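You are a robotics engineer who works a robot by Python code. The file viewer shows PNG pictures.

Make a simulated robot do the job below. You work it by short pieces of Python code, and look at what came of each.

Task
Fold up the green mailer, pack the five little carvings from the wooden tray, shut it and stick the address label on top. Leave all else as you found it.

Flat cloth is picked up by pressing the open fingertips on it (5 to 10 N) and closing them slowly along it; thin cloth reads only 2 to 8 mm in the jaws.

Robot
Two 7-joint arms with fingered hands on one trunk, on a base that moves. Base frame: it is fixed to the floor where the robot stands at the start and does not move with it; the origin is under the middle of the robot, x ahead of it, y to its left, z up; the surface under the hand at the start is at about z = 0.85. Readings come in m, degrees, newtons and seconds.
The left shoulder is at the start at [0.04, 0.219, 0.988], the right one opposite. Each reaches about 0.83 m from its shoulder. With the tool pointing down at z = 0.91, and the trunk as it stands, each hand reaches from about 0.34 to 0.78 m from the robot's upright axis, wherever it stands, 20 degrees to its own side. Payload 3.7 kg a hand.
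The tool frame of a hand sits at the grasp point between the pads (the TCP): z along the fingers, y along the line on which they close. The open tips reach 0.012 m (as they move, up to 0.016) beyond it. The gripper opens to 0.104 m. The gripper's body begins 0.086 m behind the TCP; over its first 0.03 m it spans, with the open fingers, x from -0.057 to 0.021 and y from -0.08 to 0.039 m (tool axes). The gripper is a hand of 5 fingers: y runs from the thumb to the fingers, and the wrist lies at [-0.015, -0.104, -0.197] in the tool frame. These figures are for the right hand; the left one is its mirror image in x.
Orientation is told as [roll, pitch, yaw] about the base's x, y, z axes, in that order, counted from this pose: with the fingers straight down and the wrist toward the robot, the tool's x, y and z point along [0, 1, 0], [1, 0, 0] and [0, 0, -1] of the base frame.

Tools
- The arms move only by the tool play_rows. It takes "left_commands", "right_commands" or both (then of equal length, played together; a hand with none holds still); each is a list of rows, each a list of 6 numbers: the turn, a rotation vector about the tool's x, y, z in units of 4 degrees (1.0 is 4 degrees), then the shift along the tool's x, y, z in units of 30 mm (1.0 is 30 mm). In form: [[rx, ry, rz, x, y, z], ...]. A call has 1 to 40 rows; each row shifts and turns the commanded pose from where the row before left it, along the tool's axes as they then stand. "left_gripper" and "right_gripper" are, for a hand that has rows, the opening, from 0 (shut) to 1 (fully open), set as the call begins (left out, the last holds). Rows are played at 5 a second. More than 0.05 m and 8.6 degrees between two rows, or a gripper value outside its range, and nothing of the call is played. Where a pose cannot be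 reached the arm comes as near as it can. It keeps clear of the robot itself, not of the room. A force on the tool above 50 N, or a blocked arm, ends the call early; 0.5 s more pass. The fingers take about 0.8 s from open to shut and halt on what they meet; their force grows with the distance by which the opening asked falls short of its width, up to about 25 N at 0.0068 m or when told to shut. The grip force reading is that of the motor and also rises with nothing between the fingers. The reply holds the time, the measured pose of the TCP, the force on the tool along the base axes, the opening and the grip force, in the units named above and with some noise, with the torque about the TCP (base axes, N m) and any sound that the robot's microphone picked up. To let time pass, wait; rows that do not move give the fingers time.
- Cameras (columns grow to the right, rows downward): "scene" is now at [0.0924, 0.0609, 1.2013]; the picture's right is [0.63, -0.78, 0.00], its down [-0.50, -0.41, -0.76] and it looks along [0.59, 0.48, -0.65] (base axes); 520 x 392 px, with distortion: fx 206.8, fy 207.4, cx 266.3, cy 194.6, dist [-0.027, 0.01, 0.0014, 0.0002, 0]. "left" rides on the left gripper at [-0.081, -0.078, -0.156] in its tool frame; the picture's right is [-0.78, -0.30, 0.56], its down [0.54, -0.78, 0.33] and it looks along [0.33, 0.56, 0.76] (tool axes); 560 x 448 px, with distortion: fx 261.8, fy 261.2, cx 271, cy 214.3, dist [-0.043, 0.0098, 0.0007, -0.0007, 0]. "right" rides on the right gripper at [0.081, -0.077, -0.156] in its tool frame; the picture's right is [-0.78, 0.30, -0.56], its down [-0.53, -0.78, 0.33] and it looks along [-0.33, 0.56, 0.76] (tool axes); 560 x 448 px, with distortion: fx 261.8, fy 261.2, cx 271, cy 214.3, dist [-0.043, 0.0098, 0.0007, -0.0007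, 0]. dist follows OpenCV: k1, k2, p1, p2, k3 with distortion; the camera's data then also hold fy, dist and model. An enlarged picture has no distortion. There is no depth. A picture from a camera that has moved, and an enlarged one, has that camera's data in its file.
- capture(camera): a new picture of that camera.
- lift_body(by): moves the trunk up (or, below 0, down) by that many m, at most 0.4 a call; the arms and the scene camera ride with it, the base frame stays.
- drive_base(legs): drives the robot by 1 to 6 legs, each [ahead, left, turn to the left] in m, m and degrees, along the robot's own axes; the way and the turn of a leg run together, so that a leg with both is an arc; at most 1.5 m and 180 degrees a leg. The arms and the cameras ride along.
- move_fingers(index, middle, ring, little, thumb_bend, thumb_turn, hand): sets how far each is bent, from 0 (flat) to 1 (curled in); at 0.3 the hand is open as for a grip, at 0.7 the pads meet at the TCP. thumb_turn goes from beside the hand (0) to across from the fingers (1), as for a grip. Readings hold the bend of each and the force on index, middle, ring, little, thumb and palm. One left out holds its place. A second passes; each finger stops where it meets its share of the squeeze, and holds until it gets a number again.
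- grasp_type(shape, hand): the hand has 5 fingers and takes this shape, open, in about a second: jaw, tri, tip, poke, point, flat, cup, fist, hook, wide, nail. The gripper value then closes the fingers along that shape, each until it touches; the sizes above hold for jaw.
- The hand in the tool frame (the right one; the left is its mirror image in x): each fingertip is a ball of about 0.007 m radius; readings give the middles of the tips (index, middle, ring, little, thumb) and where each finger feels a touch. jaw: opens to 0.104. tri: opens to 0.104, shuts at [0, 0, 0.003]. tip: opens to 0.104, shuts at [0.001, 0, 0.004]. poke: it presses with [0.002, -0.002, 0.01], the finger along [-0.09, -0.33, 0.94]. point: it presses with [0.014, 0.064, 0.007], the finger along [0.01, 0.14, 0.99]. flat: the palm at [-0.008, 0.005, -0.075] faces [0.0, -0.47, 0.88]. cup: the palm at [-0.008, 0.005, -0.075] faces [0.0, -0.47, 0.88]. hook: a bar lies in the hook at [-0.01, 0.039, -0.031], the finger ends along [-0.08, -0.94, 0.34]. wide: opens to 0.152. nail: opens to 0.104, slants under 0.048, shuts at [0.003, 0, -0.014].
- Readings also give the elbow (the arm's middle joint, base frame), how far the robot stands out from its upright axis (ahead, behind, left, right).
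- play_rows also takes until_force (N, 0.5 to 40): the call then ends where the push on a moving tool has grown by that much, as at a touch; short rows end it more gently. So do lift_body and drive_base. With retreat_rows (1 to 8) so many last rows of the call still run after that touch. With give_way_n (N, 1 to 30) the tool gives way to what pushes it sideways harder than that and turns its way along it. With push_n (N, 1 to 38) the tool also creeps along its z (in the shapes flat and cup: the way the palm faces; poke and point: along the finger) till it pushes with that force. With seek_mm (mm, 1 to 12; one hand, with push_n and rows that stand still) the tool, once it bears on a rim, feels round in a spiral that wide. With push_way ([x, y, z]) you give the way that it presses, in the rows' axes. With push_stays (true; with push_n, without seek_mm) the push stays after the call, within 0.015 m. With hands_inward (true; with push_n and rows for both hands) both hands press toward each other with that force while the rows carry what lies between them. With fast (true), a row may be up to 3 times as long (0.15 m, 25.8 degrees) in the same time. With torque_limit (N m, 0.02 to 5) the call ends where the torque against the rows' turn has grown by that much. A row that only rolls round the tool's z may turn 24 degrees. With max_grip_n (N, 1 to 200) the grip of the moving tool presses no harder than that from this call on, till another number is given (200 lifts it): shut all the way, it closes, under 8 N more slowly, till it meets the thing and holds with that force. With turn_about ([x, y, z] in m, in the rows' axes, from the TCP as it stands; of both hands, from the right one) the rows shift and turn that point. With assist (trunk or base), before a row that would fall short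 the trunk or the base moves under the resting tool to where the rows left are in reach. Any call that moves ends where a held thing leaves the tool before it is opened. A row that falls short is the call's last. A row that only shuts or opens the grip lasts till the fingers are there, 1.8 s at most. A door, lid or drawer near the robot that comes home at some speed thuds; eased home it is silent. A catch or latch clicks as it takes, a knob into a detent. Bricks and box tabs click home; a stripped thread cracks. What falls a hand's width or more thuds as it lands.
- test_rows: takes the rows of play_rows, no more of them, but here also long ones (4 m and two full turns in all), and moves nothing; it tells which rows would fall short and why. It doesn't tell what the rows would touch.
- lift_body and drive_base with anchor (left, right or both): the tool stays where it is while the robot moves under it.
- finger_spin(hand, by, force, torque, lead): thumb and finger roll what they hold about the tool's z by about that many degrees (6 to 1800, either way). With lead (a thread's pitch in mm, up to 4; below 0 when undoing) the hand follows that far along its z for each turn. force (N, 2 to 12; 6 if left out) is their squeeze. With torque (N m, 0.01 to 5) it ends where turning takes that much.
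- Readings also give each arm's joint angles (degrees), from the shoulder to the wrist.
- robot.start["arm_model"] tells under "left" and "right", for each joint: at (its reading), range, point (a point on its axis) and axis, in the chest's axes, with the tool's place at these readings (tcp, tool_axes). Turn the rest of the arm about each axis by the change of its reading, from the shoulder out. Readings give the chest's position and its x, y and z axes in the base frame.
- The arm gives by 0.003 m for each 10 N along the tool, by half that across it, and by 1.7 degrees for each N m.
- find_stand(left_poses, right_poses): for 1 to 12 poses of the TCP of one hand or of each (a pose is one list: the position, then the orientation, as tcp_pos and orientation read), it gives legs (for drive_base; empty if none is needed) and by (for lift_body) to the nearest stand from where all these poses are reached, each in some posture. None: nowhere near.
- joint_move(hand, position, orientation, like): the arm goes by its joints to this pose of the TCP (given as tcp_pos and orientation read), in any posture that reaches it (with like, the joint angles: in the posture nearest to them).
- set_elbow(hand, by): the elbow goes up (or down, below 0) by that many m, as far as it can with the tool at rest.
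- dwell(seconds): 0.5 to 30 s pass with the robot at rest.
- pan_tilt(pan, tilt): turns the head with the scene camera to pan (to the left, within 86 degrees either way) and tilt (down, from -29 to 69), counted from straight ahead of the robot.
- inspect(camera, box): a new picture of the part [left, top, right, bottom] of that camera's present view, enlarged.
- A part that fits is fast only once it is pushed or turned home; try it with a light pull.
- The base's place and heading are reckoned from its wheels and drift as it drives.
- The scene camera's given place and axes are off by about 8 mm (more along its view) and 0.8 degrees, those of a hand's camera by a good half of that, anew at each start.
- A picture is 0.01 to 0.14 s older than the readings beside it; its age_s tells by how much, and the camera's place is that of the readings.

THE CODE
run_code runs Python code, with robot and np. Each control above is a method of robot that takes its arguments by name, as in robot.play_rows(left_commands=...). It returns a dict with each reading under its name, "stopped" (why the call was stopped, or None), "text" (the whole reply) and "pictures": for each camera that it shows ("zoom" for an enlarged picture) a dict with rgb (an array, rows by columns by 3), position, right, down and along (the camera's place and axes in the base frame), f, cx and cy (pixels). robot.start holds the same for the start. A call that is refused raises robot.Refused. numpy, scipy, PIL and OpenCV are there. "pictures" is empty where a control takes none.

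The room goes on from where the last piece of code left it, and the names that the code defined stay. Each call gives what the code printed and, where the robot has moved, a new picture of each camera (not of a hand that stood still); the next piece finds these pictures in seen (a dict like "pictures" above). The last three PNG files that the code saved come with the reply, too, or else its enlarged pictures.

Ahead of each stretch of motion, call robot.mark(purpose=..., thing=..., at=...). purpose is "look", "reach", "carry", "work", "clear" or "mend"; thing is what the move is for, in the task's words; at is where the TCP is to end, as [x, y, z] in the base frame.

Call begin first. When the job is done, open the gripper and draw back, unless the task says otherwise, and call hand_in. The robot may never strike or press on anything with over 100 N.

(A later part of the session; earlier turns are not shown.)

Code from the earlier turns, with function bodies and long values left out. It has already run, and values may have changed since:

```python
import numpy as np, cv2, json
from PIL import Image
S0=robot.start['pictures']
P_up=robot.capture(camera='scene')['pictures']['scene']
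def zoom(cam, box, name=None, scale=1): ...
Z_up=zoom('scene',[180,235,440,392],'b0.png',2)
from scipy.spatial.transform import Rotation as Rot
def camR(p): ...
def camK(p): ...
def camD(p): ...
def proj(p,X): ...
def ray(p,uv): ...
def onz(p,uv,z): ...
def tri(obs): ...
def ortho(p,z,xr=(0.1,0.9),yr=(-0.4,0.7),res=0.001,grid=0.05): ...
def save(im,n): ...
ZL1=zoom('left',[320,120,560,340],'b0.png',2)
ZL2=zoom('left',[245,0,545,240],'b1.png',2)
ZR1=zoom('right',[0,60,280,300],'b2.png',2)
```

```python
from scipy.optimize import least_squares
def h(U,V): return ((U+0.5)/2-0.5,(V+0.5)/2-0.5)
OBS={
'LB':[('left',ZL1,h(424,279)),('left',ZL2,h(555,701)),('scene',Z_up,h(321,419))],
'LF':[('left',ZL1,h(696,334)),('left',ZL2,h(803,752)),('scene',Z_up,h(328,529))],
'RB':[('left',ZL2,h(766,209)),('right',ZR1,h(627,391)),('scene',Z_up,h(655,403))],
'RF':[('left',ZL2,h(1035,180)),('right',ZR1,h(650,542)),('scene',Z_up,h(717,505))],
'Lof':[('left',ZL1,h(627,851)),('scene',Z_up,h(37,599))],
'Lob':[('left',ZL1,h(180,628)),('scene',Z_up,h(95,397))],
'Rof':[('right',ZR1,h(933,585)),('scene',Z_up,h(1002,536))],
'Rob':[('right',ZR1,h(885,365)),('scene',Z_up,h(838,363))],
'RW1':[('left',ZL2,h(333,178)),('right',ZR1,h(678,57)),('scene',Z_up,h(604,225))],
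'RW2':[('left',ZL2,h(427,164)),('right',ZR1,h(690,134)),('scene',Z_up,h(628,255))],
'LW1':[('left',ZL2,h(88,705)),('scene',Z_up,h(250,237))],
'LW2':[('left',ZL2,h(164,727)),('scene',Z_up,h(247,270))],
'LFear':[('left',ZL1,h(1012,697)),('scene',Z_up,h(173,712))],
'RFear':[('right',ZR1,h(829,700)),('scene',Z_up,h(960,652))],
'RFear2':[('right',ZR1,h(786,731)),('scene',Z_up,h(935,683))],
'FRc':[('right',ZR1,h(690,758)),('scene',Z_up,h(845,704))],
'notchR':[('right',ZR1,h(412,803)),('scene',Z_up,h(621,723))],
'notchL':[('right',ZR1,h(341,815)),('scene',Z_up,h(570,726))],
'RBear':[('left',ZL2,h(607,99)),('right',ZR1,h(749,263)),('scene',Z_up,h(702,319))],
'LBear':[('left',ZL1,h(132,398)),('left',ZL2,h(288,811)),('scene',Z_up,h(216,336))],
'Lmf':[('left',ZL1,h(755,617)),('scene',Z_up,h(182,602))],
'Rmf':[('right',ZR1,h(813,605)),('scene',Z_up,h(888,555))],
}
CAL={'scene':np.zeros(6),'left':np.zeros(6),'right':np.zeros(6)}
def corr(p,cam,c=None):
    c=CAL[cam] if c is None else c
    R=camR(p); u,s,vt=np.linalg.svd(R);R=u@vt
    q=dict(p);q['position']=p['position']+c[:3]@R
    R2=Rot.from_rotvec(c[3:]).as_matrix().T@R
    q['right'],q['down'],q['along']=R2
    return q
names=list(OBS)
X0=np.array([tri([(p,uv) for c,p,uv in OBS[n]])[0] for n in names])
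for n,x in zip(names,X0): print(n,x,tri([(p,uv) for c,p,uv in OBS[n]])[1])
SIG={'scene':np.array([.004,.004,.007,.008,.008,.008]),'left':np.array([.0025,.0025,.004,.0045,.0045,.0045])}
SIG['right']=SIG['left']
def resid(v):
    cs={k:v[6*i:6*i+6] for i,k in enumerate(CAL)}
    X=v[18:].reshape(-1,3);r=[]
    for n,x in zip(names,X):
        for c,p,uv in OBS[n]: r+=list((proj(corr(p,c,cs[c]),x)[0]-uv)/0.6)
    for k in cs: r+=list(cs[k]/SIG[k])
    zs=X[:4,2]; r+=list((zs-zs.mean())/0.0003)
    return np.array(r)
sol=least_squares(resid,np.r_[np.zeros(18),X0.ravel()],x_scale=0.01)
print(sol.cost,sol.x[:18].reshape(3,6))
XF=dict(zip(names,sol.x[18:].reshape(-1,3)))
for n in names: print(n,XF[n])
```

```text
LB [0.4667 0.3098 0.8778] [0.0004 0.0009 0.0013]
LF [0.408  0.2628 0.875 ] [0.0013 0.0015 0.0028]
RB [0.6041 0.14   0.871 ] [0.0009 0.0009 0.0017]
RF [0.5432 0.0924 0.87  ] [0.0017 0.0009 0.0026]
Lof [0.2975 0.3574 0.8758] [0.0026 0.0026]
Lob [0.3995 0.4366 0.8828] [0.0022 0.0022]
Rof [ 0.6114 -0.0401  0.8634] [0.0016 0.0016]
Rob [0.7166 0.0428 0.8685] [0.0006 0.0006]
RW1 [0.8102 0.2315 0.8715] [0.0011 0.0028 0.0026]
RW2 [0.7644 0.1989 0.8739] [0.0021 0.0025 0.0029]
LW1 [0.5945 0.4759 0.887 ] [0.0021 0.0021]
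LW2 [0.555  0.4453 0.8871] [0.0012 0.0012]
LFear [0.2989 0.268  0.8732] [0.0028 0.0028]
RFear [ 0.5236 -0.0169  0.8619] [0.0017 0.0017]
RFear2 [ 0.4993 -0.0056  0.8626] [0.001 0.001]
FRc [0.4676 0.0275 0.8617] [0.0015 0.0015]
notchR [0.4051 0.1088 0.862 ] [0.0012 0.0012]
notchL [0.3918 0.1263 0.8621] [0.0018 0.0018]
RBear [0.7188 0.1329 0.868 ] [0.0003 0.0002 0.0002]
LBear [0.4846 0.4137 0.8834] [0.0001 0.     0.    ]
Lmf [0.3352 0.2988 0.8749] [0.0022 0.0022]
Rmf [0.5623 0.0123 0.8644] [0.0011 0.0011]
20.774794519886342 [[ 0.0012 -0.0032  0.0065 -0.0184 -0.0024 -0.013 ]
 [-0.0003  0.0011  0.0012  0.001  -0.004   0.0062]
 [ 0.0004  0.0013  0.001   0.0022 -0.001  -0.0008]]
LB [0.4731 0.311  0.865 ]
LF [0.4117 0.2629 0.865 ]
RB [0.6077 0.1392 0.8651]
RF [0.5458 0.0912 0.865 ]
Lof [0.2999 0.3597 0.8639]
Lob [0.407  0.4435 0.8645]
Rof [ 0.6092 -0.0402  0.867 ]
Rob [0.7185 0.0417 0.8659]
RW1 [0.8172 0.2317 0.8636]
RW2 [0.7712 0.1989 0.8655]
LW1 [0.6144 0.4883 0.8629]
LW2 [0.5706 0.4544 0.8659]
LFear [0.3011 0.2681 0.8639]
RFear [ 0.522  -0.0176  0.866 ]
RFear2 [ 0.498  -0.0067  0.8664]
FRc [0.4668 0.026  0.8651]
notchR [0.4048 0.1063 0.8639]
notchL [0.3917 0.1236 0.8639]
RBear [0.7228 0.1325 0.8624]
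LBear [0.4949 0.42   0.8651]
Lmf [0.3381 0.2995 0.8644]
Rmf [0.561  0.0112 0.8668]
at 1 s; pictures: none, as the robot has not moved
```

```python
for i,k in enumerate(CAL): CAL[k]=sol.x[6*i:6*i+6].copy()
C0=(XF['LB']+XF['LF']+XF['RB']+XF['RF'])/4
ex=(XF['LB']-XF['LF']+XF['RB']-XF['RF']); ey=(XF['LB']-XF['RB']+XF['LF']-XF['RF'])
print(C0,np.degrees(np.arctan2(ex[1],ex[0])),np.degrees(np.arctan2(ey[1],ey[0]))-90)
TH0=np.arctan2(ey[1],ey[0])-np.pi/2
def Rz(t): return np.array([[np.cos(t),-np.sin(t),0],[np.sin(t),np.cos(t),0],[0,0,1]])
for n in names: print(n,(XF[n]-C0)@Rz(TH0))
def orthoB(p,C,th,z=0.0,xr=(-0.25,0.45),yr=(-0.45,0.45),res=0.0008,grid=0.05):
    xs=np.arange(xr[1],xr[0],-res);ys=np.arange(yr[1],yr[0],-res)
    XX,YY=np.meshgrid(xs,ys,indexing='ij')
    W=np.c_[XX.ravel(),YY.ravel(),np.full(XX.size,z)]@Rz(th).T+C
    uv=proj(p,W).astype(np.float32)
    im=cv2.remap(p['rgb'],uv[:,0].reshape(XX.shape),uv[:,1].reshape(XX.shape),cv2.INTER_CUBIC)
    ov=im.copy()
    gx=np.arange(np.ceil(xr[0]/grid)*grid,xr[1],grid);gy=np.arange(np.ceil(yr[0]/grid)*grid,yr[1],grid)
    for x in gx:
        r=int(round((xr[1]-x)/res));cv2.line(ov,(0,r),(im.shape[1],r),(255,255,0),1)
    for y in gy:
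        c=int(round((yr[1]-y)/res));cv2.line(ov,(c,0),(c,im.shape[0]),(255,255,0),1)
    im=cv2.addWeighted(im,0.8,ov,0.2,0)
    for x in gx:
        r=int(round((xr[1]-x)/res));cv2.putText(im,'%.2f'%x,(2,r-2),0,0.4,(255,255,0),1)
    for y in gy:
        c=int(round((yr[1]-y)/res));cv2.putText(im,'%.2f'%y,(c+2,12),0,0.4,(255,255,0),1)
    return im
save(orthoB(corr(Z_up,'scene'),C0,TH0,xr=(-0.2,0.4),yr=(-0.3,0.3),res=0.0006),'o1.png')
save(orthoB(corr(ZL1,'left'),C0,TH0,xr=(-0.16,0.2),yr=(0.0,0.3),res=0.0003,grid=0.02),'o2.png')
save(orthoB(corr(S0['scene'],'scene'),C0,TH0,xr=(-0.5,0.7),yr=(-0.7,0.7),res=0.0012,grid=0.1),'o3.png')
```

```text
[0.5096 0.2011 0.865 ] 37.92431131385352 38.03564119223876
LB [0.039 0.109 0.   ]
LF [-0.039  0.109 -0.   ]
RB [ 0.0391 -0.1092  0.    ]
RF [-0.0391 -0.1089 -0.    ]
Lof [-0.0674  0.2541 -0.0011]
Lob [ 0.0686  0.2541 -0.0006]
Rof [-0.0702 -0.2515  0.002 ]
Rob [ 0.0664 -0.2542  0.0009]
RW1 [ 0.2612 -0.1654 -0.0014]
RW2 [ 0.2047 -0.1629  0.0005]
LW1 [ 0.2595  0.1616 -0.0021]
LW2 [0.2042 0.1619 0.0009]
LFear [-0.1229  0.1813 -0.0011]
RFear [-0.1249 -0.1799  0.001 ]
RFear2 [-0.1371 -0.1565  0.0014]
FRc [-0.1416 -0.1115  0.0001]
notchR [-0.1409 -0.0101 -0.0011]
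notchL [-0.1406  0.0116 -0.0011]
RBear [ 0.1256 -0.1854 -0.0026]
LBear [0.1234 0.1815 0.0001]
Lmf [-0.0744  0.1832 -0.0006]
Rmf [-0.0764 -0.1812  0.0018]
at 1 s; pictures: o1.png, o2.png, o3.png
```

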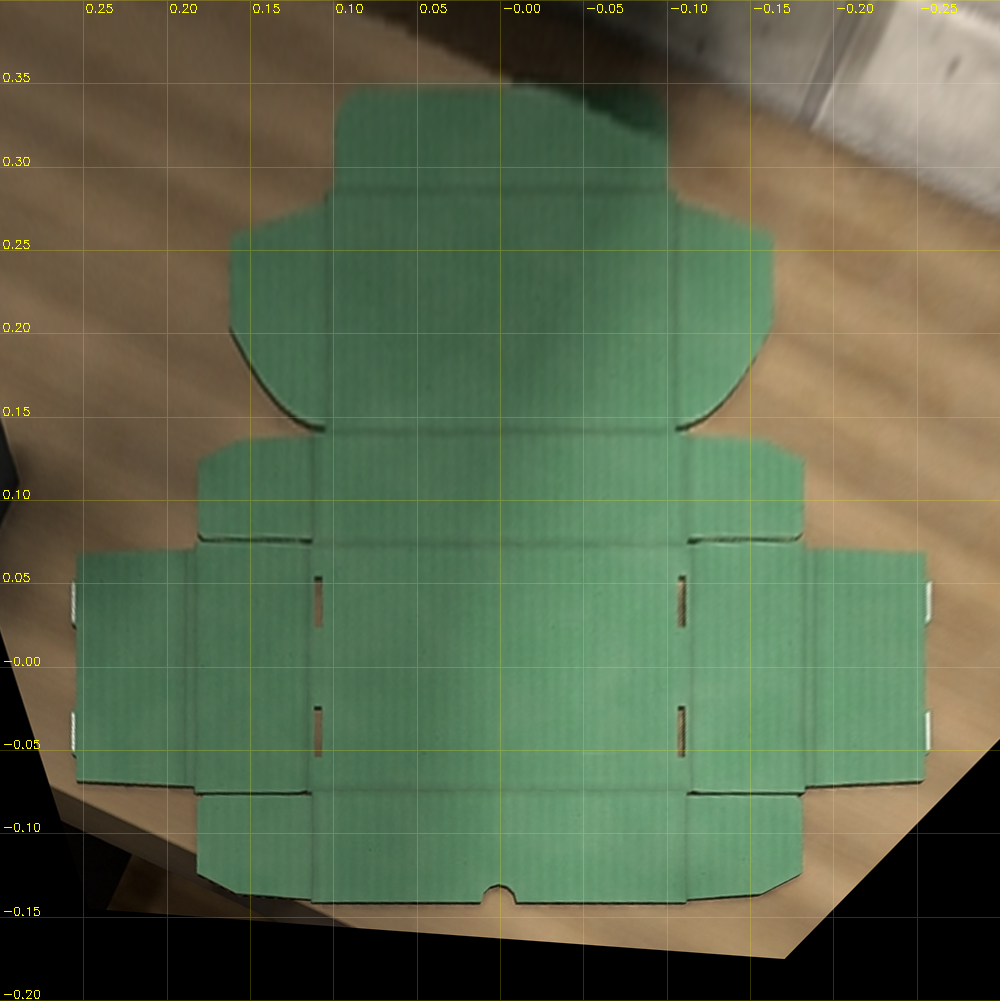

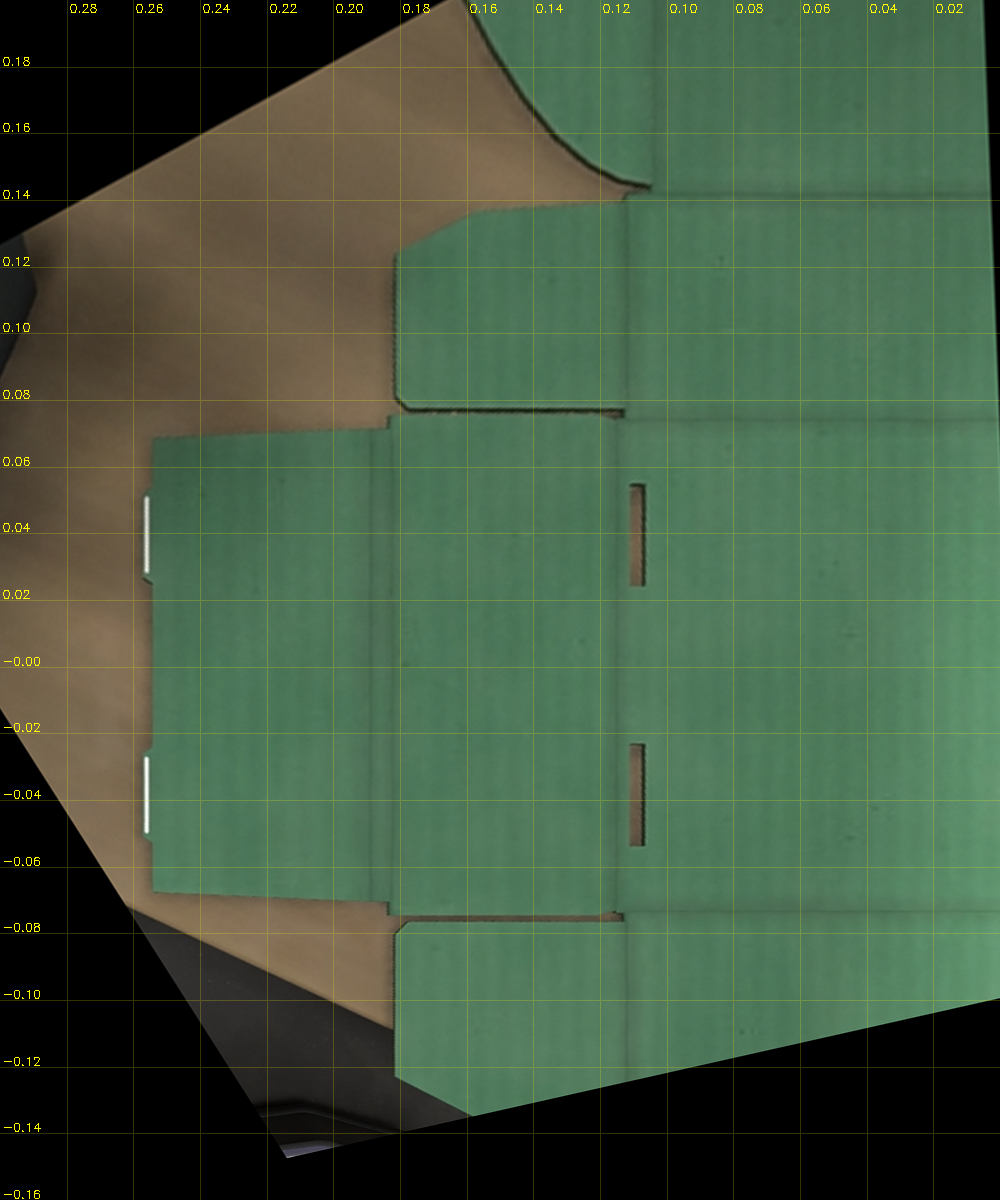

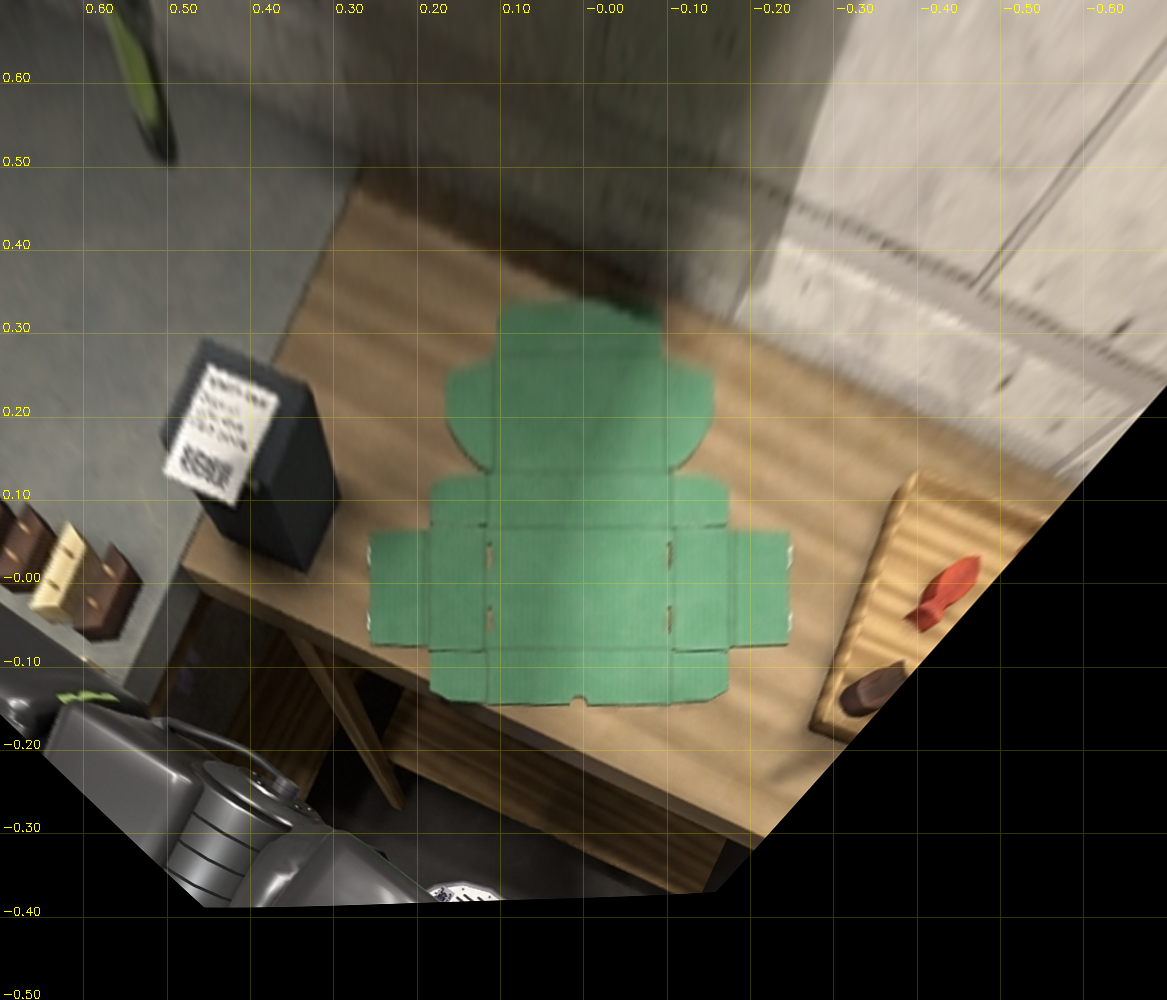

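```python
a=zoom('right',[200,150,380,380],'b0.png',2)
a=zoom('scene',[400,40,520,280],'b1.png',2)
ZT=zoom('scene',[300,345,370,392],'b2.png',2)
print(tri([(corr(S0['scene'],'scene'),(270,385)),(corr(S0['right'],'right'),(60,400))]))
for uv in [(60,360),(120,400),(20,367),(133,440)]: print(onz(corr(S0['right'],'right'),uv,0.0),onz(corr(S0['right'],'right'),uv,0.25))
```

```text
(array([0.1795, 0.0684, 0.4173]), array([0.0329, 0.0329]))
[[0.2224 0.0892 0.    ]] [[0.2465 0.0881 0.25  ]]
[[ 0.1667 -0.1706  0.    ]] [[ 0.2016 -0.1214  0.25  ]]
[[0.1684 0.183  0.    ]] [[0.2029 0.1638 0.25  ]]
[[ 0.0649 -0.2837  0.    ]] [[ 0.1195 -0.2127  0.25  ]]
at 1 s; pictures: b0.png, b1.png, b2.png
```

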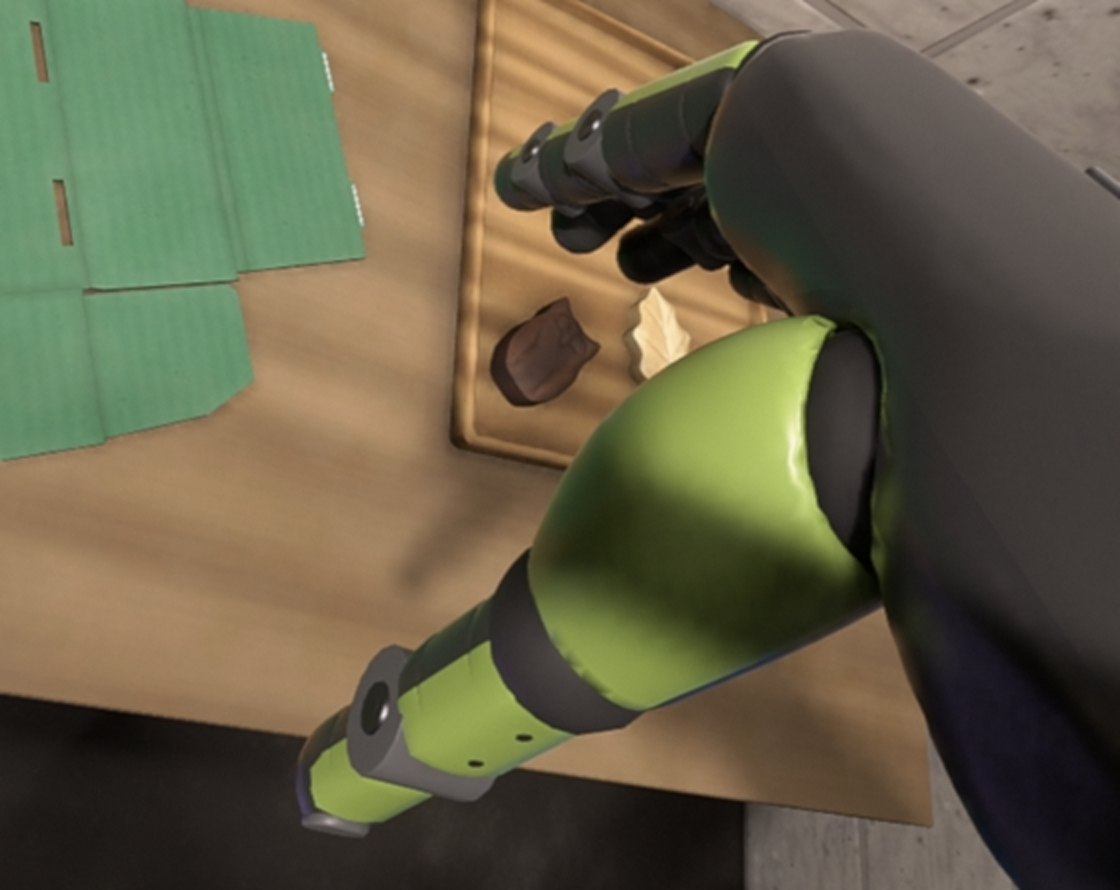

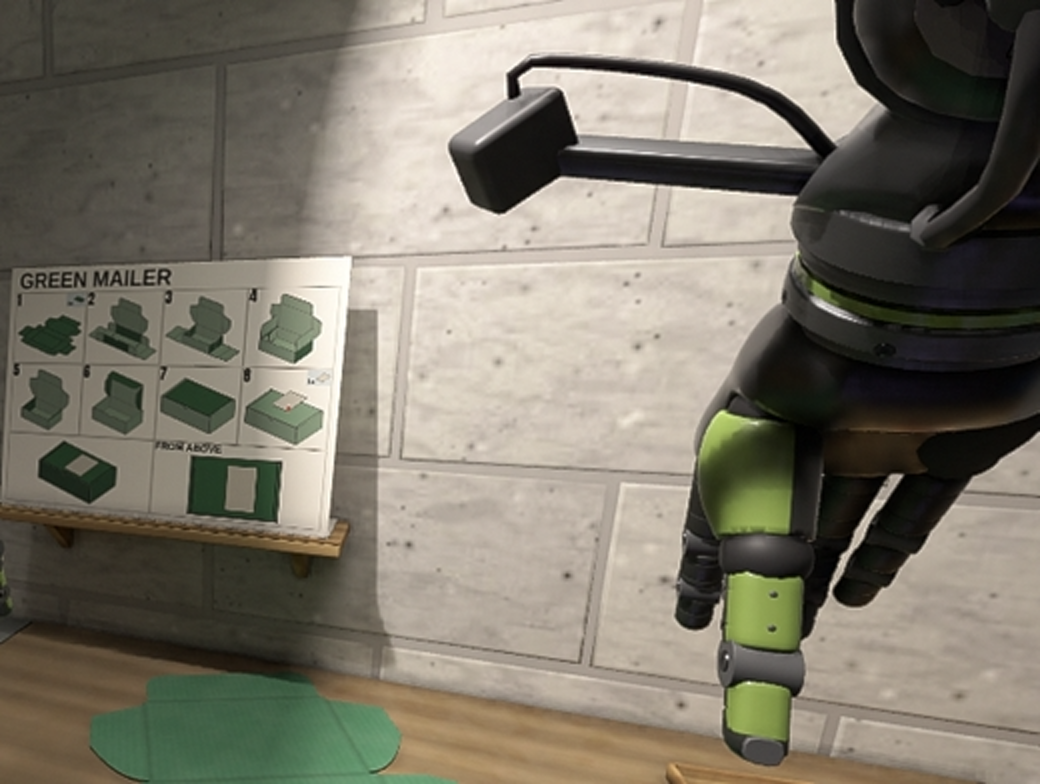

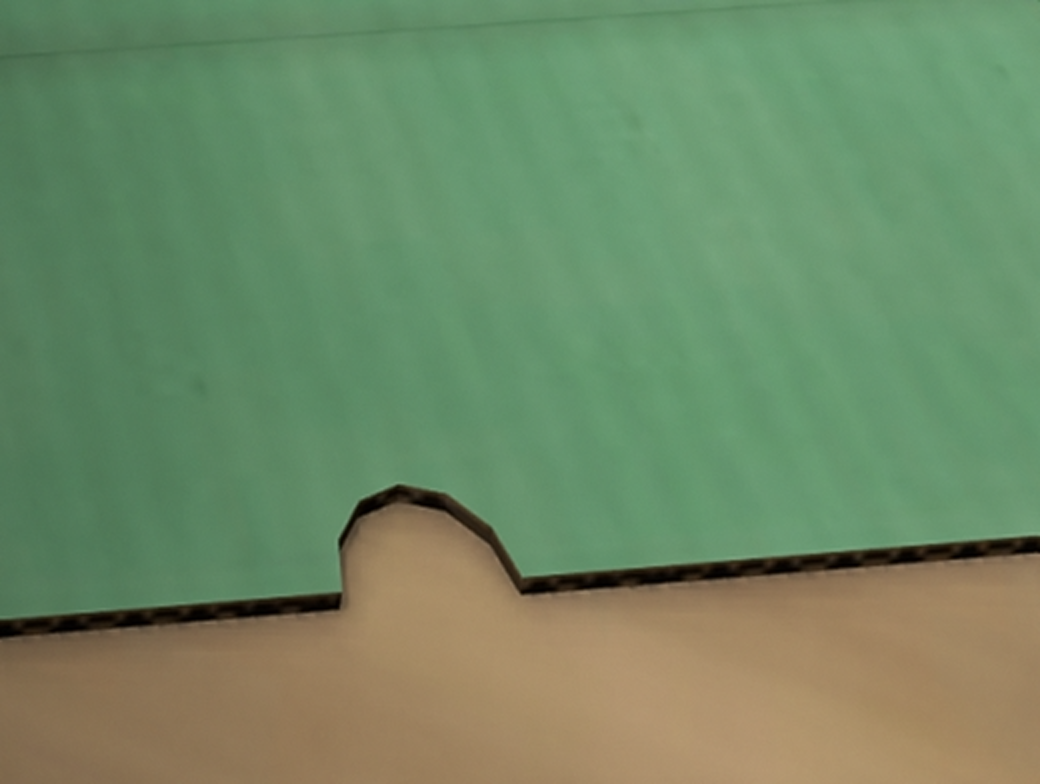

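```python
AM=robot.start['arm_model']
R0=np.array([[0,1,0],[1,0,0],[0,0,-1.]]).T
def rpy2R(o): return Rot.from_euler('xyz',o,degrees=True).as_matrix()@R0
def R2rpy(R): return Rot.from_matrix(R@R0.T).as_euler('xyz',degrees=True)
def rv(v): return Rot.from_rotvec(v).as_matrix()
def fk(hand,q,full=False):
    m=AM[hand];R=np.eye(3);t=np.zeros(3);pts=[];axs=[]
    for i in range(7):
        a=np.array(m['axis'][i]);a=a/np.linalg.norm(a);p=np.array(m['point'][i])
        pts.append(R@p+t);axs.append(R@a)
        Ri=rv(a*np.radians(q[i]-m['at'][i]))
        t=t+R@(p-Ri@p);R=R@Ri
    P=R@np.array(m['tcp'])+t;RR=R@np.array(m['tool_axes']).T
    return (P,RR,np.array(pts),np.array(axs)) if full else (P,RR)
def ik(hand,P,R,q0,iters=60):
    q=np.array(q0,float);rg=np.array(AM[hand]['range']);mid=rg.mean(1);sp=(rg[:,1]-rg[:,0])/2
    for it in range(iters):
        p,r,pts,axs=fk(hand,q,True)
        e=np.r_[P-p,0.2*Rot.from_matrix(R@r.T).as_rotvec()]
        J=np.vstack([np.cross(axs,p-pts).T,0.2*axs.T])
        Ji=J.T@np.linalg.inv(J@J.T+1e-4*np.eye(6))
        g=-((q-mid)/sp)**3*0.05
        dq=Ji@e+(np.eye(7)-Ji@J)@g
        dq=np.degrees(dq);m=np.abs(dq).max()
        if m>10:dq*=10/m
        q=np.clip(q+dq,rg[:,0]+2,rg[:,1]-2)
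        if np.linalg.norm(e)<3e-4 and it>10:break
    return q,np.linalg.norm(e)
sc=corr(S0['scene'],'scene');rc=corr(S0['right'],'right');lc=corr(S0['left'],'left');uc=corr(P_up,'scene')
ZT_=0.8625
e1=onz(corr(ZL1,'left'),[h(640,886),h(928,676)],ZT_);e2=onz(rc,[(0,307),(220,339),(385,362)],ZT_)
E=np.vstack([e1,e2]);print(E)
pf=np.polyfit(E[:,1],E[:,0],1);THT=np.arctan(-pf[0]);print(np.degrees(THT),E@Rz(THT))
def toT(p): return np.array(p)@Rz(THT)
print('box',toT(C0))
print('disp foot',toT(onz(lc,[(346,351),(299,287),(320,374)],ZT_)))
print('tray',toT(onz(rc,[(273,142),(263,265)],ZT_+0.012)))
print('back edge',toT(onz(uc,[(224,235),(330,252),(430,265)],ZT_)))
print('shelf corner',tri([(sc,(236,70)),(uc,(210,194))]),tri([(sc,(357,86)),(uc,(319,209))]))
print('shelf T',toT(tri([(sc,(236,70)),(uc,(210,194))])[0]),toT(tri([(sc,(357,86)),(uc,(319,209))])[0]))
print('leg foot',toT(onz(sc,[(220,294)],0.0)))
t=robot.test_rows(right_commands=[[0,0,5,1,0,0],[0,0,5,1,0,0]]);print(t)
```

```text
[[ 0.2917  0.3619  0.8625]
 [ 0.3112  0.278   0.8625]
 [ 0.3332  0.1724  0.8625]
 [ 0.3991 -0.0984  0.8625]
 [ 0.4945 -0.5155  0.8625]]
13.060532201590517 [[ 0.3659  0.2866  0.8625]
 [ 0.366   0.2005  0.8625]
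 [ 0.3635  0.0926  0.8625]
 [ 0.3665 -0.1861  0.8625]
 [ 0.3652 -0.6139  0.8625]]
box [0.5418 0.0807 0.865 ]
disp foot [[0.4201 0.39   0.8625]
 [0.5243 0.3948 0.8625]
 [0.4179 0.4364 0.8625]]
tray [[ 0.8049 -0.2223  0.8745]
 [ 0.5027 -0.2401  0.8745]]
back edge [[ 0.8679  0.507   0.8625]
 [ 0.885   0.0506  0.8625]
 [ 0.9178 -0.2825  0.8625]]
shelf corner (array([0.7228, 0.7467, 1.0385]), array([0.0105, 0.0105])) (array([0.8327, 0.2989, 1.0294]), array([0.0002, 0.0002]))
shelf T [0.8729 0.564  1.0385] [0.8787 0.1029 1.0294]
leg foot [[0.4452 0.4909 0.    ]]
{'stopped': None, 'text': 'every row is in reach\nright fingertips at the last pose, as now bent (base frame): [[0.484, 0.028, 1.135], [0.474, 0.014, 1.134], [0.463, 0.001, 1.138], [0.452, -0.009, 1.157], [0.39, 0.099, 1.136]]', 'every row is in reach': '', 'right fingertips at the last pose, as now bent (base frame)': [[0.484, 0.028, 1.135], [0.474, 0.014, 1.134], [0.463, 0.001, 1.138], [0.452, -0.009, 1.157], [0.39, 0.099, 1.136]], 'pictures': {}}
at 1 s; pictures: scene
```

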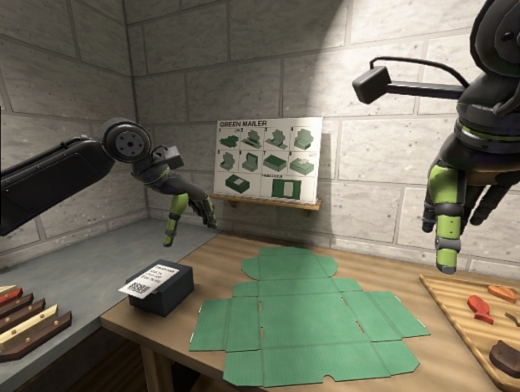

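```python
from scipy.interpolate import PchipInterpolator
from scipy.spatial.transform import Slerp, RotationSpline
ST={'r':robot.start}
LOG=[]
def upd(r):
    if 'left_tcp_pos' in r: ST['r']=r;LOG.append(r['text'])
    return r
def meas(hand):
    r=ST['r'];return np.array(r[hand+'_tcp_pos']),rpy2R(r[hand+'_orientation'])
def rows_from(poses,start):
    P,R=start;out=[]
    for p,r in poses:
        out.append([float(v) for v in np.r_[np.degrees(Rot.from_matrix(R.T@r).as_rotvec())/4,R.T@(p-P)/0.03]]);P,R=p,r
    return out
def dense(keys,n=400):
    Ps=np.array([k[0] for k in keys]);Rs=Rot.from_matrix(np.array([k[1] for k in keys]))
    d=[max(np.linalg.norm(Ps[i+1]-Ps[i]),0.3*(Rs[i].inv()*Rs[i+1]).magnitude(),1e-5) for i in range(len(keys)-1)]
    s=np.r_[0,np.cumsum(d)];u=np.linspace(0,s[-1],n)
    P=PchipInterpolator(s,Ps)(u)
    Q=Rs.as_quat()
    for i in range(1,len(Q)):
        if Q[i]@Q[i-1]<0:Q[i]*=-1
    R=Rot.from_quat(PchipInterpolator(s,Q)(u))
    return P,R
def timed(keys,v=0.035,w=6.5,n=None,ease=True):
    P,R=dense(keys)
    c=np.maximum(np.linalg.norm(np.diff(P,axis=0),axis=1)/v,np.degrees((R[:-1].inv()*R[1:]).magnitude())/w)+1e-9
    s=np.r_[0,np.cumsum(c)]
    if n is None: n=max(1,int(np.ceil(s[-1]+(1.2 if ease and s[-1]>2 else 0))))
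    wgt=np.ones(n)
    if ease and n>3: wgt[0]=wgt[-1]=0.5;wgt[1]=wgt[-2]=0.9
    u=np.cumsum(wgt)/wgt.sum()*s[-1];u[-1]=s[-1]
    sl=Slerp(s,R)
    return [(np.array([np.interp(x,s,P[:,j]) for j in range(3)]),sl(min(x,s[-1])).as_matrix()) for x in u]
def chest(r=None):
    r=r or ST['r'];return np.array(r['chest position']),np.array(r['chest axes']).T
def iksim(hand,poses,q=None,ch=None,every=1,pr=True):
    c,A=ch or chest();q=np.array(ST['r'][hand+'_joint angles']) if q is None else q
    for i,(p,r) in enumerate(poses):
        q,e=ik(hand,A.T@(p-c),A.T@r,q)
        if pr and (i%every==0 or i==len(poses)-1): print(i,np.round(q),'err %.3f'%e,'elbow',np.round(A@fk(hand,q,True)[2][3]+c,2))
    return q
def ori(th,psi=0,pitch=0,roll=0):
    # th: frame heading (rad); psi: yaw in that frame; pitch>0: fingers tilt forward (along psi); roll>0: fingers tilt to the left
    return Rz(th+np.radians(psi))@rv(np.array([0,-1,0.])*np.radians(pitch))@rv(np.array([1,0,0.])*np.radians(roll))@R0
def fromT(p): return Rz(THT)@np.array(p,float)
upd(robot.start)
chP=(fromT([0,0.05,0.9875+0.15]),Rz(THT))
def Bp(p,C,th): return C+Rz(th)@np.array(p,float)
C1=fromT([0.485,0.06,0.865])
qL=None
print('left hold start');qL=iksim('left',[(Bp([0.02,0.10,0.01],C0,TH0),ori(TH0,-80))],ch=chP)
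qL=iksim('left',[(Bp([0.02,0.10,0.01],C1,THT),ori(THT,-80))],q=qL,ch=chP)
print('right front')
qR=iksim('right',[(Bp([-0.085,-0.06,0.01],C1,THT),ori(THT,25,25)),(Bp([0.0,-0.06,0.07],C1,THT),ori(THT,25,25)),(Bp([-0.03,-0.06,0.06],C1,THT),ori(THT,90,25))],ch=chP)
C2=fromT([0.415,0.04,0.865])
qR=iksim('right',[(Bp([0.23,-0.15,0.01],C2,THT),ori(THT,60,10)),(Bp([0.21,-0.15,0.01],C2,THT),ori(THT,75,10)),(Bp([0.0,-0.25,0.01],C2,THT),ori(THT,90,10)),(Bp([0.0,-0.1,0.1],C2,THT),ori(THT,90,10))],q=qR,ch=chP)
qL=iksim('left',[(Bp([0.0,0.25,0.01],C2,THT),ori(THT,-90,10)),(Bp([0.0,0.1,0.1],C2,THT),ori(THT,-90,10))],q=qL,ch=chP)
```

```text
left hold start
0 [-64. 144.  43.  97. 121. -20. -19.] err 0.028 elbow [0.18 0.5  1.24]
0 [-64. 145.  47.  89. 149. -34. -64.] err 0.067 elbow [0.18 0.49 1.24]
right front
0 [  67.   45.  -98.  140. -162.   73.  -96.] err 0.095 elbow [ 0.34 -0.31  1.04]
1 [  76.   44.  -89.  127. -162.   62. -105.] err 0.000 elbow [ 0.35 -0.31  1.08]
2 [ 116.   32. -145.   96. -153.  -38. -120.] err 0.000 elbow [ 0.36 -0.25  1.24]
0 [ 104.   22. -145.   55. -162.  -39.  -89.] err 0.040 elbow [ 0.39 -0.2   1.19]
1 [ 101.   20. -145.   47. -162.  -55.  -98.] err 0.042 elbow [ 0.39 -0.19  1.18]
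2 [ 135.   59. -145.   99. -162.  -60. -108.] err 0.272 elbow [ 0.27 -0.39  1.25]
3 [ 138.   33. -145.  110. -162.  -38. -102.] err 0.109 elbow [ 0.3  -0.27  1.33]
0 [-64. 120.  39.  98. 156. -49. -95.] err 0.013 elbow [0.07 0.57 1.2 ]
1 [-60. 135.  50. 108. 153. -38. -68.] err 0.000 elbow [0.13 0.53 1.25]
at 1 s; pictures: none, as the robot has not moved
```

```python
rng=np.random.default_rng(0)
def allik(hand,P,R,ch=None,n=40):
    c,A=ch or chest();rg=np.array(AM[hand]['range']);out=[]
    for i in range(n):
        q,e=ik(hand,A.T@(P-c),A.T@R,rng.uniform(rg[:,0]*0.8,rg[:,1]*0.8),iters=150)
        if e<1e-3 and not any(np.abs(q-o).max()<20 for o in out): out.append(q)
    for q in out: print('  ',np.round(q),'elbow',np.round(A@fk(hand,q,True)[2][3]+c,2))
    return out
for hand in ('left','right'):
    p,r,pts,ax=fk(hand,np.array([0,0,0,90,0,0,0.]),True);print(hand,p,'\n',r,'\n',pts)
print('L hold');a=allik('left',Bp([0.02,0.10,0.01],C1,THT),ori(THT,-80),chP,20)
print('R front');a=allik('right',Bp([-0.085,-0.06,0.01],C1,THT),ori(THT,25,25),chP,20)
print('R side');a=allik('right',Bp([0.0,-0.25,0.01],C2,THT),ori(THT,90,10),chP,20)
print('R wing');a=allik('right',Bp([0.21,-0.15,0.01],C2,THT),ori(THT,65,10),chP,20)
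```

```text
left [ 0.5729  0.2029 -0.3713] 
 [[ 0.      0.6015  0.7989]
 [ 1.     -0.0014  0.001 ]
 [ 0.0017  0.7989 -0.6015]] 
 [[ 0.0396  0.1487  0.0009]
 [ 0.0396  0.2172  0.001 ]
 [ 0.0396  0.2174 -0.0942]
 [ 0.0597  0.2179 -0.3162]
 [ 0.1534  0.2179 -0.3361]
 [ 0.3525  0.2179 -0.3361]
 [ 0.4075  0.2179 -0.336 ]]
right [ 0.5729 -0.2053 -0.372 ] 
 [[ 0.0001  0.6015  0.7989]
 [ 1.     -0.0017  0.0012]
 [ 0.0021  0.7989 -0.6015]] 
 [[ 0.0396 -0.1526  0.0003]
 [ 0.0396 -0.2211  0.0001]
 [ 0.0396 -0.2209 -0.095 ]
 [ 0.0597 -0.2205 -0.317 ]
 [ 0.1535 -0.2204 -0.337 ]
 [ 0.3525 -0.2204 -0.3369]
 [ 0.4075 -0.2204 -0.3369]]
L hold
   [ 57.  34. -50.  88. -95.  77. 141.] elbow [0.17 0.48 1.  ]
   [  41.   11.  -13.   88. -125.  105.  131.] elbow [0.18 0.38 0.92]
   [  41.    9.  -11.   88.   53. -107.  -51.] elbow [0.18 0.36 0.91]
   [ 52.  31. -42.  88.  80. -83. -40.] elbow [0.17 0.47 0.98]
   [ 81.  42. -89.  88. -73.  55. 138.] elbow [0.17 0.52 1.1 ]
   [ 115.   27. -144.   88.  -12.   32.  102.] elbow [0.21 0.46 1.24]
R front
   [-10. -19. -12. 138.   4. -74. -27.] elbow [ 0.02 -0.06  0.84]
   [ 61.  45. -94. 138.  -2. -71.  80.] elbow [ 0.33 -0.32  1.02]
   [ -1.   9. -26. 138.   3. -72.   6.] elbow [ 0.1  -0.19  0.82]
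   [ 28.  39. -59. 138.   0. -71.  52.] elbow [ 0.25 -0.31  0.92]
   [  85.   40. -119.  138.   -3.  -72.  101.] elbow [ 0.37 -0.29  1.11]
R side
   [ 97. -18. 115.  96.  97. 112.  14.] elbow [ 0.36 -0.01  1.17]
   [ 26.  41.  -6.  96. -88. 102. 116.] elbow [ 0.25 -0.33  0.93]
   [ 77.  70. -89.  96. -49.  63. 101.] elbow [ 0.27 -0.41  1.11]
   [ 70.  69. -81.  96. 128. -65. -77.] elbow [ 0.26 -0.41  1.1 ]
   [-51. 145.   0.  96.  26.  52.  45.] elbow [ 0.33 -0.29  1.28]
   [  26.   32.    3.   96.   84. -112.  -64.] elbow [ 0.25 -0.29  0.9 ]
   [ 36.  59. -32.  96. -71.  81. 112.] elbow [ 0.25 -0.39  1.01]
   [  97.  -18.  115.   96.  -83. -112. -166.] elbow [ 0.36 -0.01  1.17]
R wing
   [103.  -9. 144.  58.  95.  71.  63.] elbow [ 0.37 -0.05  1.2 ]
   [  89.   34. -107.   58.  -38.   45.  114.] elbow [ 0.38 -0.25  1.13]
   [ 65.  31. -54.  58. -85.  65. 128.] elbow [ 0.36 -0.24  1.03]
   [ 59.  25. -37.  58.  82. -73. -53.] elbow [ 0.36 -0.22  1.  ]
   [ 103.   25. -144.   58.    8.   41.   91.] elbow [ 0.39 -0.21  1.19]
   [ 95. -17. 121.  58. 116.  83.  67.] elbow [ 0.36 -0.01  1.15]
   [  95.   32. -120.   58.  157.  -42.  -73.] elbow [ 0.38 -0.24  1.15]
   [ 53.   2.  13.  58.  36. -95. -66.] elbow [ 0.34 -0.11  0.96]
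   [ 78.  35. -85.  58. -59.  52. 123.] elbow [ 0.37 -0.26  1.08]
   [ 77.  35. -81.  58. 117. -54. -56.] elbow [ 0.37 -0.26  1.08]
at 1 s; pictures: none, as the robot has not moved
```

```python
def show(r=None,hands=('left','right')):
    r=r or ST['r']
    print('t',r['time'],'stopped:',r['stopped'])
    for hd in hands:
        print(' ',hd,'tcp',r[hd+'_tcp_pos'],'ori',r[hd+'_orientation'],'F',r[hd+'_force'],'w',r[hd+'_grip_width'],'fing',r[hd+'_finger forces'],'q',r[hd+'_joint angles'])
    known=('left_','right_','time','trunk travel','robot x','stands out','chest','head pan')
    for l in r['text'].split('\n'):
        if not l.startswith(known): print('  >>',l)
robot.mark(purpose='reach', thing='green mailer', at=[float(v) for v in Bp([0.02,0.10,0.012],C0,TH0)])
r=upd(robot.lift_body(by=0.18));show()
r=upd(robot.drive_base(legs=[[-0.011,0.052,13.1]]));show()
r=upd(robot.pan_tilt(pan=0,tilt=50))
print(r['robot x, y, heading'],r['chest position'],r['chest axes'],r['stands out'])
```

```text
t 4.1 stopped: None
  left tcp [0.3807, 0.4272, 1.241] ori [-0.1, 0.1, 0.1] F [-0.3, -0.2, 0.2] w 0.1036 fing [0.0, 0.1, 0.0, 0.1, 0.0, 0.0] q [9.7, 110.2, 27.0, 99.9, 107.4, -85.2, 18.5]
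  right tcp [0.4267, 0.0042, 1.3173] ori [-0.2, 0.1, 0.0] F [-0.4, 0.8, -0.4] w 0.1035 fing [0.0, 0.1, 0.0, 0.0, 0.1, 0.1] q [127.8, 11.2, -69.9, 79.9, -92.8, 110.1, -111.6]
t 5.9 stopped: None
  left tcp [0.2553, 0.554, 1.2421] ori [-0.2, 0.1, 13.2] F [0.5, 0.0, 0.4] w 0.1037 fing [0.0, 0.0, 0.1, 0.0, 0.0, 0.1] q [9.5, 110.5, 27.1, 99.7, 107.5, -85.1, 18.4]
  right tcp [0.3963, 0.1527, 1.3175] ori [-0.3, 0.0, 13.2] F [0.3, 0.3, 0.1] w 0.1035 fing [0.1, 0.2, 0.0, 0.1, 0.0, 0.0] q [127.8, 11.3, -69.9, 79.9, -92.9, 110.0, -111.7]
[-0.0183, 0.0498, 13.2] [-0.0164, 0.0525, 1.1644] [[0.9735, 0.2288, -0.0012], [-0.2288, 0.9735, -0.0019], [0.0007, 0.0021, 1.0]] [0.503, 0.342, 0.586, 0.332]
at 7 s; pictures: scene, right, left
```

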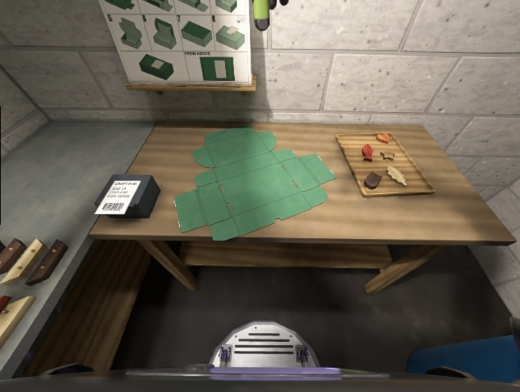

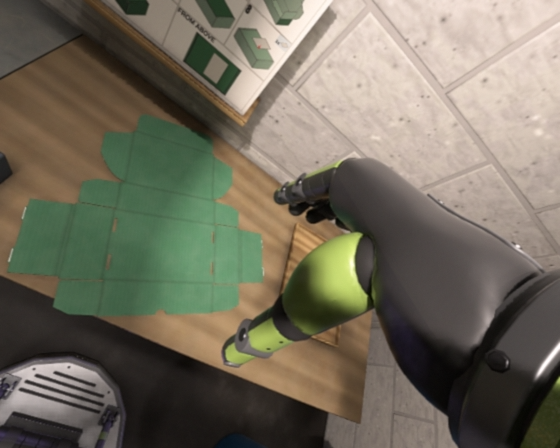

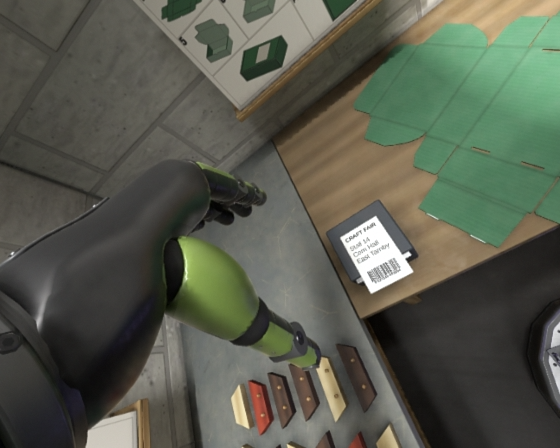

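```python
def Tm(R=np.eye(3),t=(0,0,0)):
    M=np.eye(4);M[:3,:3]=R;M[:3,3]=t;return M
def hinge(p,a,deg):
    R=rv(np.array(a,float)*np.radians(deg));p=np.array(p,float);return Tm(R,p-R@p)
HZ=-0.00125
ANG0=dict(F=0,B=0,Lid=0,Flap=0,FL=0,FR=0,BL=0,BR=0,WL=0,WR=0,SL=0,SR=0,TL=0,TR=0,IL=0,IR=0)
def panel_T(a):
    A=dict(ANG0);A.update(a);T={'base':np.eye(4)}
    T['F']=hinge([-0.074,0,HZ],[0,1,0],A['F']);T['B']=hinge([0.074,0,HZ],[0,-1,0],A['B'])
    T['Lid']=T['B']@hinge([0.1415,0,HZ],[0,-1,0],A['Lid']);T['Flap']=T['Lid']@hinge([0.286,0,HZ],[0,-1,0],A['Flap'])
    for s,n in ((1,'L'),(-1,'R')):
        T['F'+n]=T['F']@hinge([0,s*0.112,HZ],[s,0,0],A['F'+n]);T['B'+n]=T['B']@hinge([0,s*0.112,HZ],[s,0,0],A['B'+n])
        T['W'+n]=T['Lid']@hinge([0,s*0.104,HZ],[s,0,0],A['W'+n])
        T['S'+n]=hinge([0,s*0.115,HZ],[s,0,0],A['S'+n]);T['T'+n]=T['S'+n]@hinge([0,s*0.1828,HZ],[s,0,0],A['T'+n]);T['I'+n]=T['T'+n]@hinge([0,s*0.1887,HZ],[s,0,0],A['I'+n])
    return T
POLY={'base':[(-.074,-.115),(.074,-.115),(.074,.115),(-.074,.115)],
'F':[(-.074,-.112),(-.074,.112),(-.141,.112),(-.141,.011),(-.130,0),(-.141,-.011),(-.141,-.112)],
'B':[(.074,-.112),(.074,.112),(.1415,.112),(.1415,-.112)],
'Lid':[(.1415,-.104),(.1415,.104),(.286,.104),(.286,-.104)],
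'Flap':[(.286,-.1),(.286,.1),(.33,.099),(.343,.093),(.347,.083),(.347,-.083),(.343,-.093),(.33,-.099)]}
for s,n in ((1,'L'),(-1,'R')):
    ear=[(.077,.112),(.077,.178),(.081,.182),(.124,.182),(.136,.158),(.139,.112)]
    POLY['B'+n]=[(x,s*y) for x,y in ear];POLY['F'+n]=[(-x,s*y) for x,y in ear]
    POLY['W'+n]=[(x,s*y) for x,y in [(.1445,.104),(.148,.12),(.16,.135),(.18,.151),(.2045,.163),(.26,.163),(.281,.104)]]
    POLY['S'+n]=[(x,s*y) for x,y in [(-.075,.115),(-.075,.1828),(.075,.1828),(.075,.115)]]
    POLY['T'+n]=[(x,s*y) for x,y in [(-.071,.1828),(-.071,.1887),(.071,.1887),(.071,.1828)]]
    POLY['I'+n]=[(x,s*y) for x,y in [(-.071,.1887),(-.068,.2543),(-.053,.2543),(-.051,.257),(-.027,.257),(-.025,.2543),(.025,.2543),(.027,.257),(.051,.257),(.053,.2543),(.068,.2543),(.071,.1887)]]
def bpt(panel,xy,box,z=0.0):
    T=panel_T(box['a'])[panel];return box['C']+Rz(box['th'])@(T@np.array([xy[0],xy[1],z,1]))[:3]
def overlay(p,box,scale=2,col=(255,255,0),alpha=0.6,z=-0.00125):
    im=cv2.resize(p['rgb'],None,fx=scale,fy=scale,interpolation=cv2.INTER_CUBIC);ov=im.copy();T=panel_T(box['a'])
    items=[(k,v) for k,v in POLY.items()]+[('base',[(sx*.024,sy*.107),(sx*.054,sy*.107),(sx*.054,sy*.111),(sx*.024,sy*.111)]) for sx in(1,-1) for sy in(1,-1)]
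    for k,v in items:
        v=np.array(v);v=np.vstack([np.linspace(v[i],v[(i+1)%len(v)],6)[:-1] for i in range(len(v))])
        W=(np.c_[v,np.full(len(v),z),np.ones(len(v))]@T[k].T)[:,:3]@Rz(box['th']).T+box['C']
        if ((W-p['position'])@p['along']).min()<0.01: continue
        uv=(proj(p,W)+0.5)*scale-0.5
        if np.abs(uv).max()>2e4: continue
        cv2.polylines(ov,[np.round(uv*16).astype(np.int32)],True,col,1,cv2.LINE_AA,4)
    return cv2.addWeighted(im,1-alpha,ov,alpha,0)
def view(cam,Wpts,margin=12):
    p=corr(robot.capture(camera=cam)['pictures'][cam],cam);uv=proj(p,Wpts);H,W=p['rgb'].shape[:2]
    lo=np.clip(uv.min(0)-margin,0,[W,H]);hi=np.clip(uv.max(0)+margin,0,[W,H])
    raw=zoom(cam,[int(lo[0]),int(lo[1]),int(hi[0]),int(hi[1])])
    q=corr(raw,cam);q['raw']=raw;q['cam']=cam;return q
BOX=dict(C=C0.copy(),th=TH0,a=dict(ANG0))
def boxpts(box,panels=None): return np.array([bpt(k,xy,box) for k in (panels or POLY) for xy in POLY[k]])
V1={}
for i,cam in enumerate(('scene','right','left')):
    V1[cam]=view(cam,boxpts(BOX),8);save(overlay(V1[cam],BOX,z=0),'v%d.png'%i)
```

```text
at 7 s; pictures: v0.png, v1.png, v2.png
```

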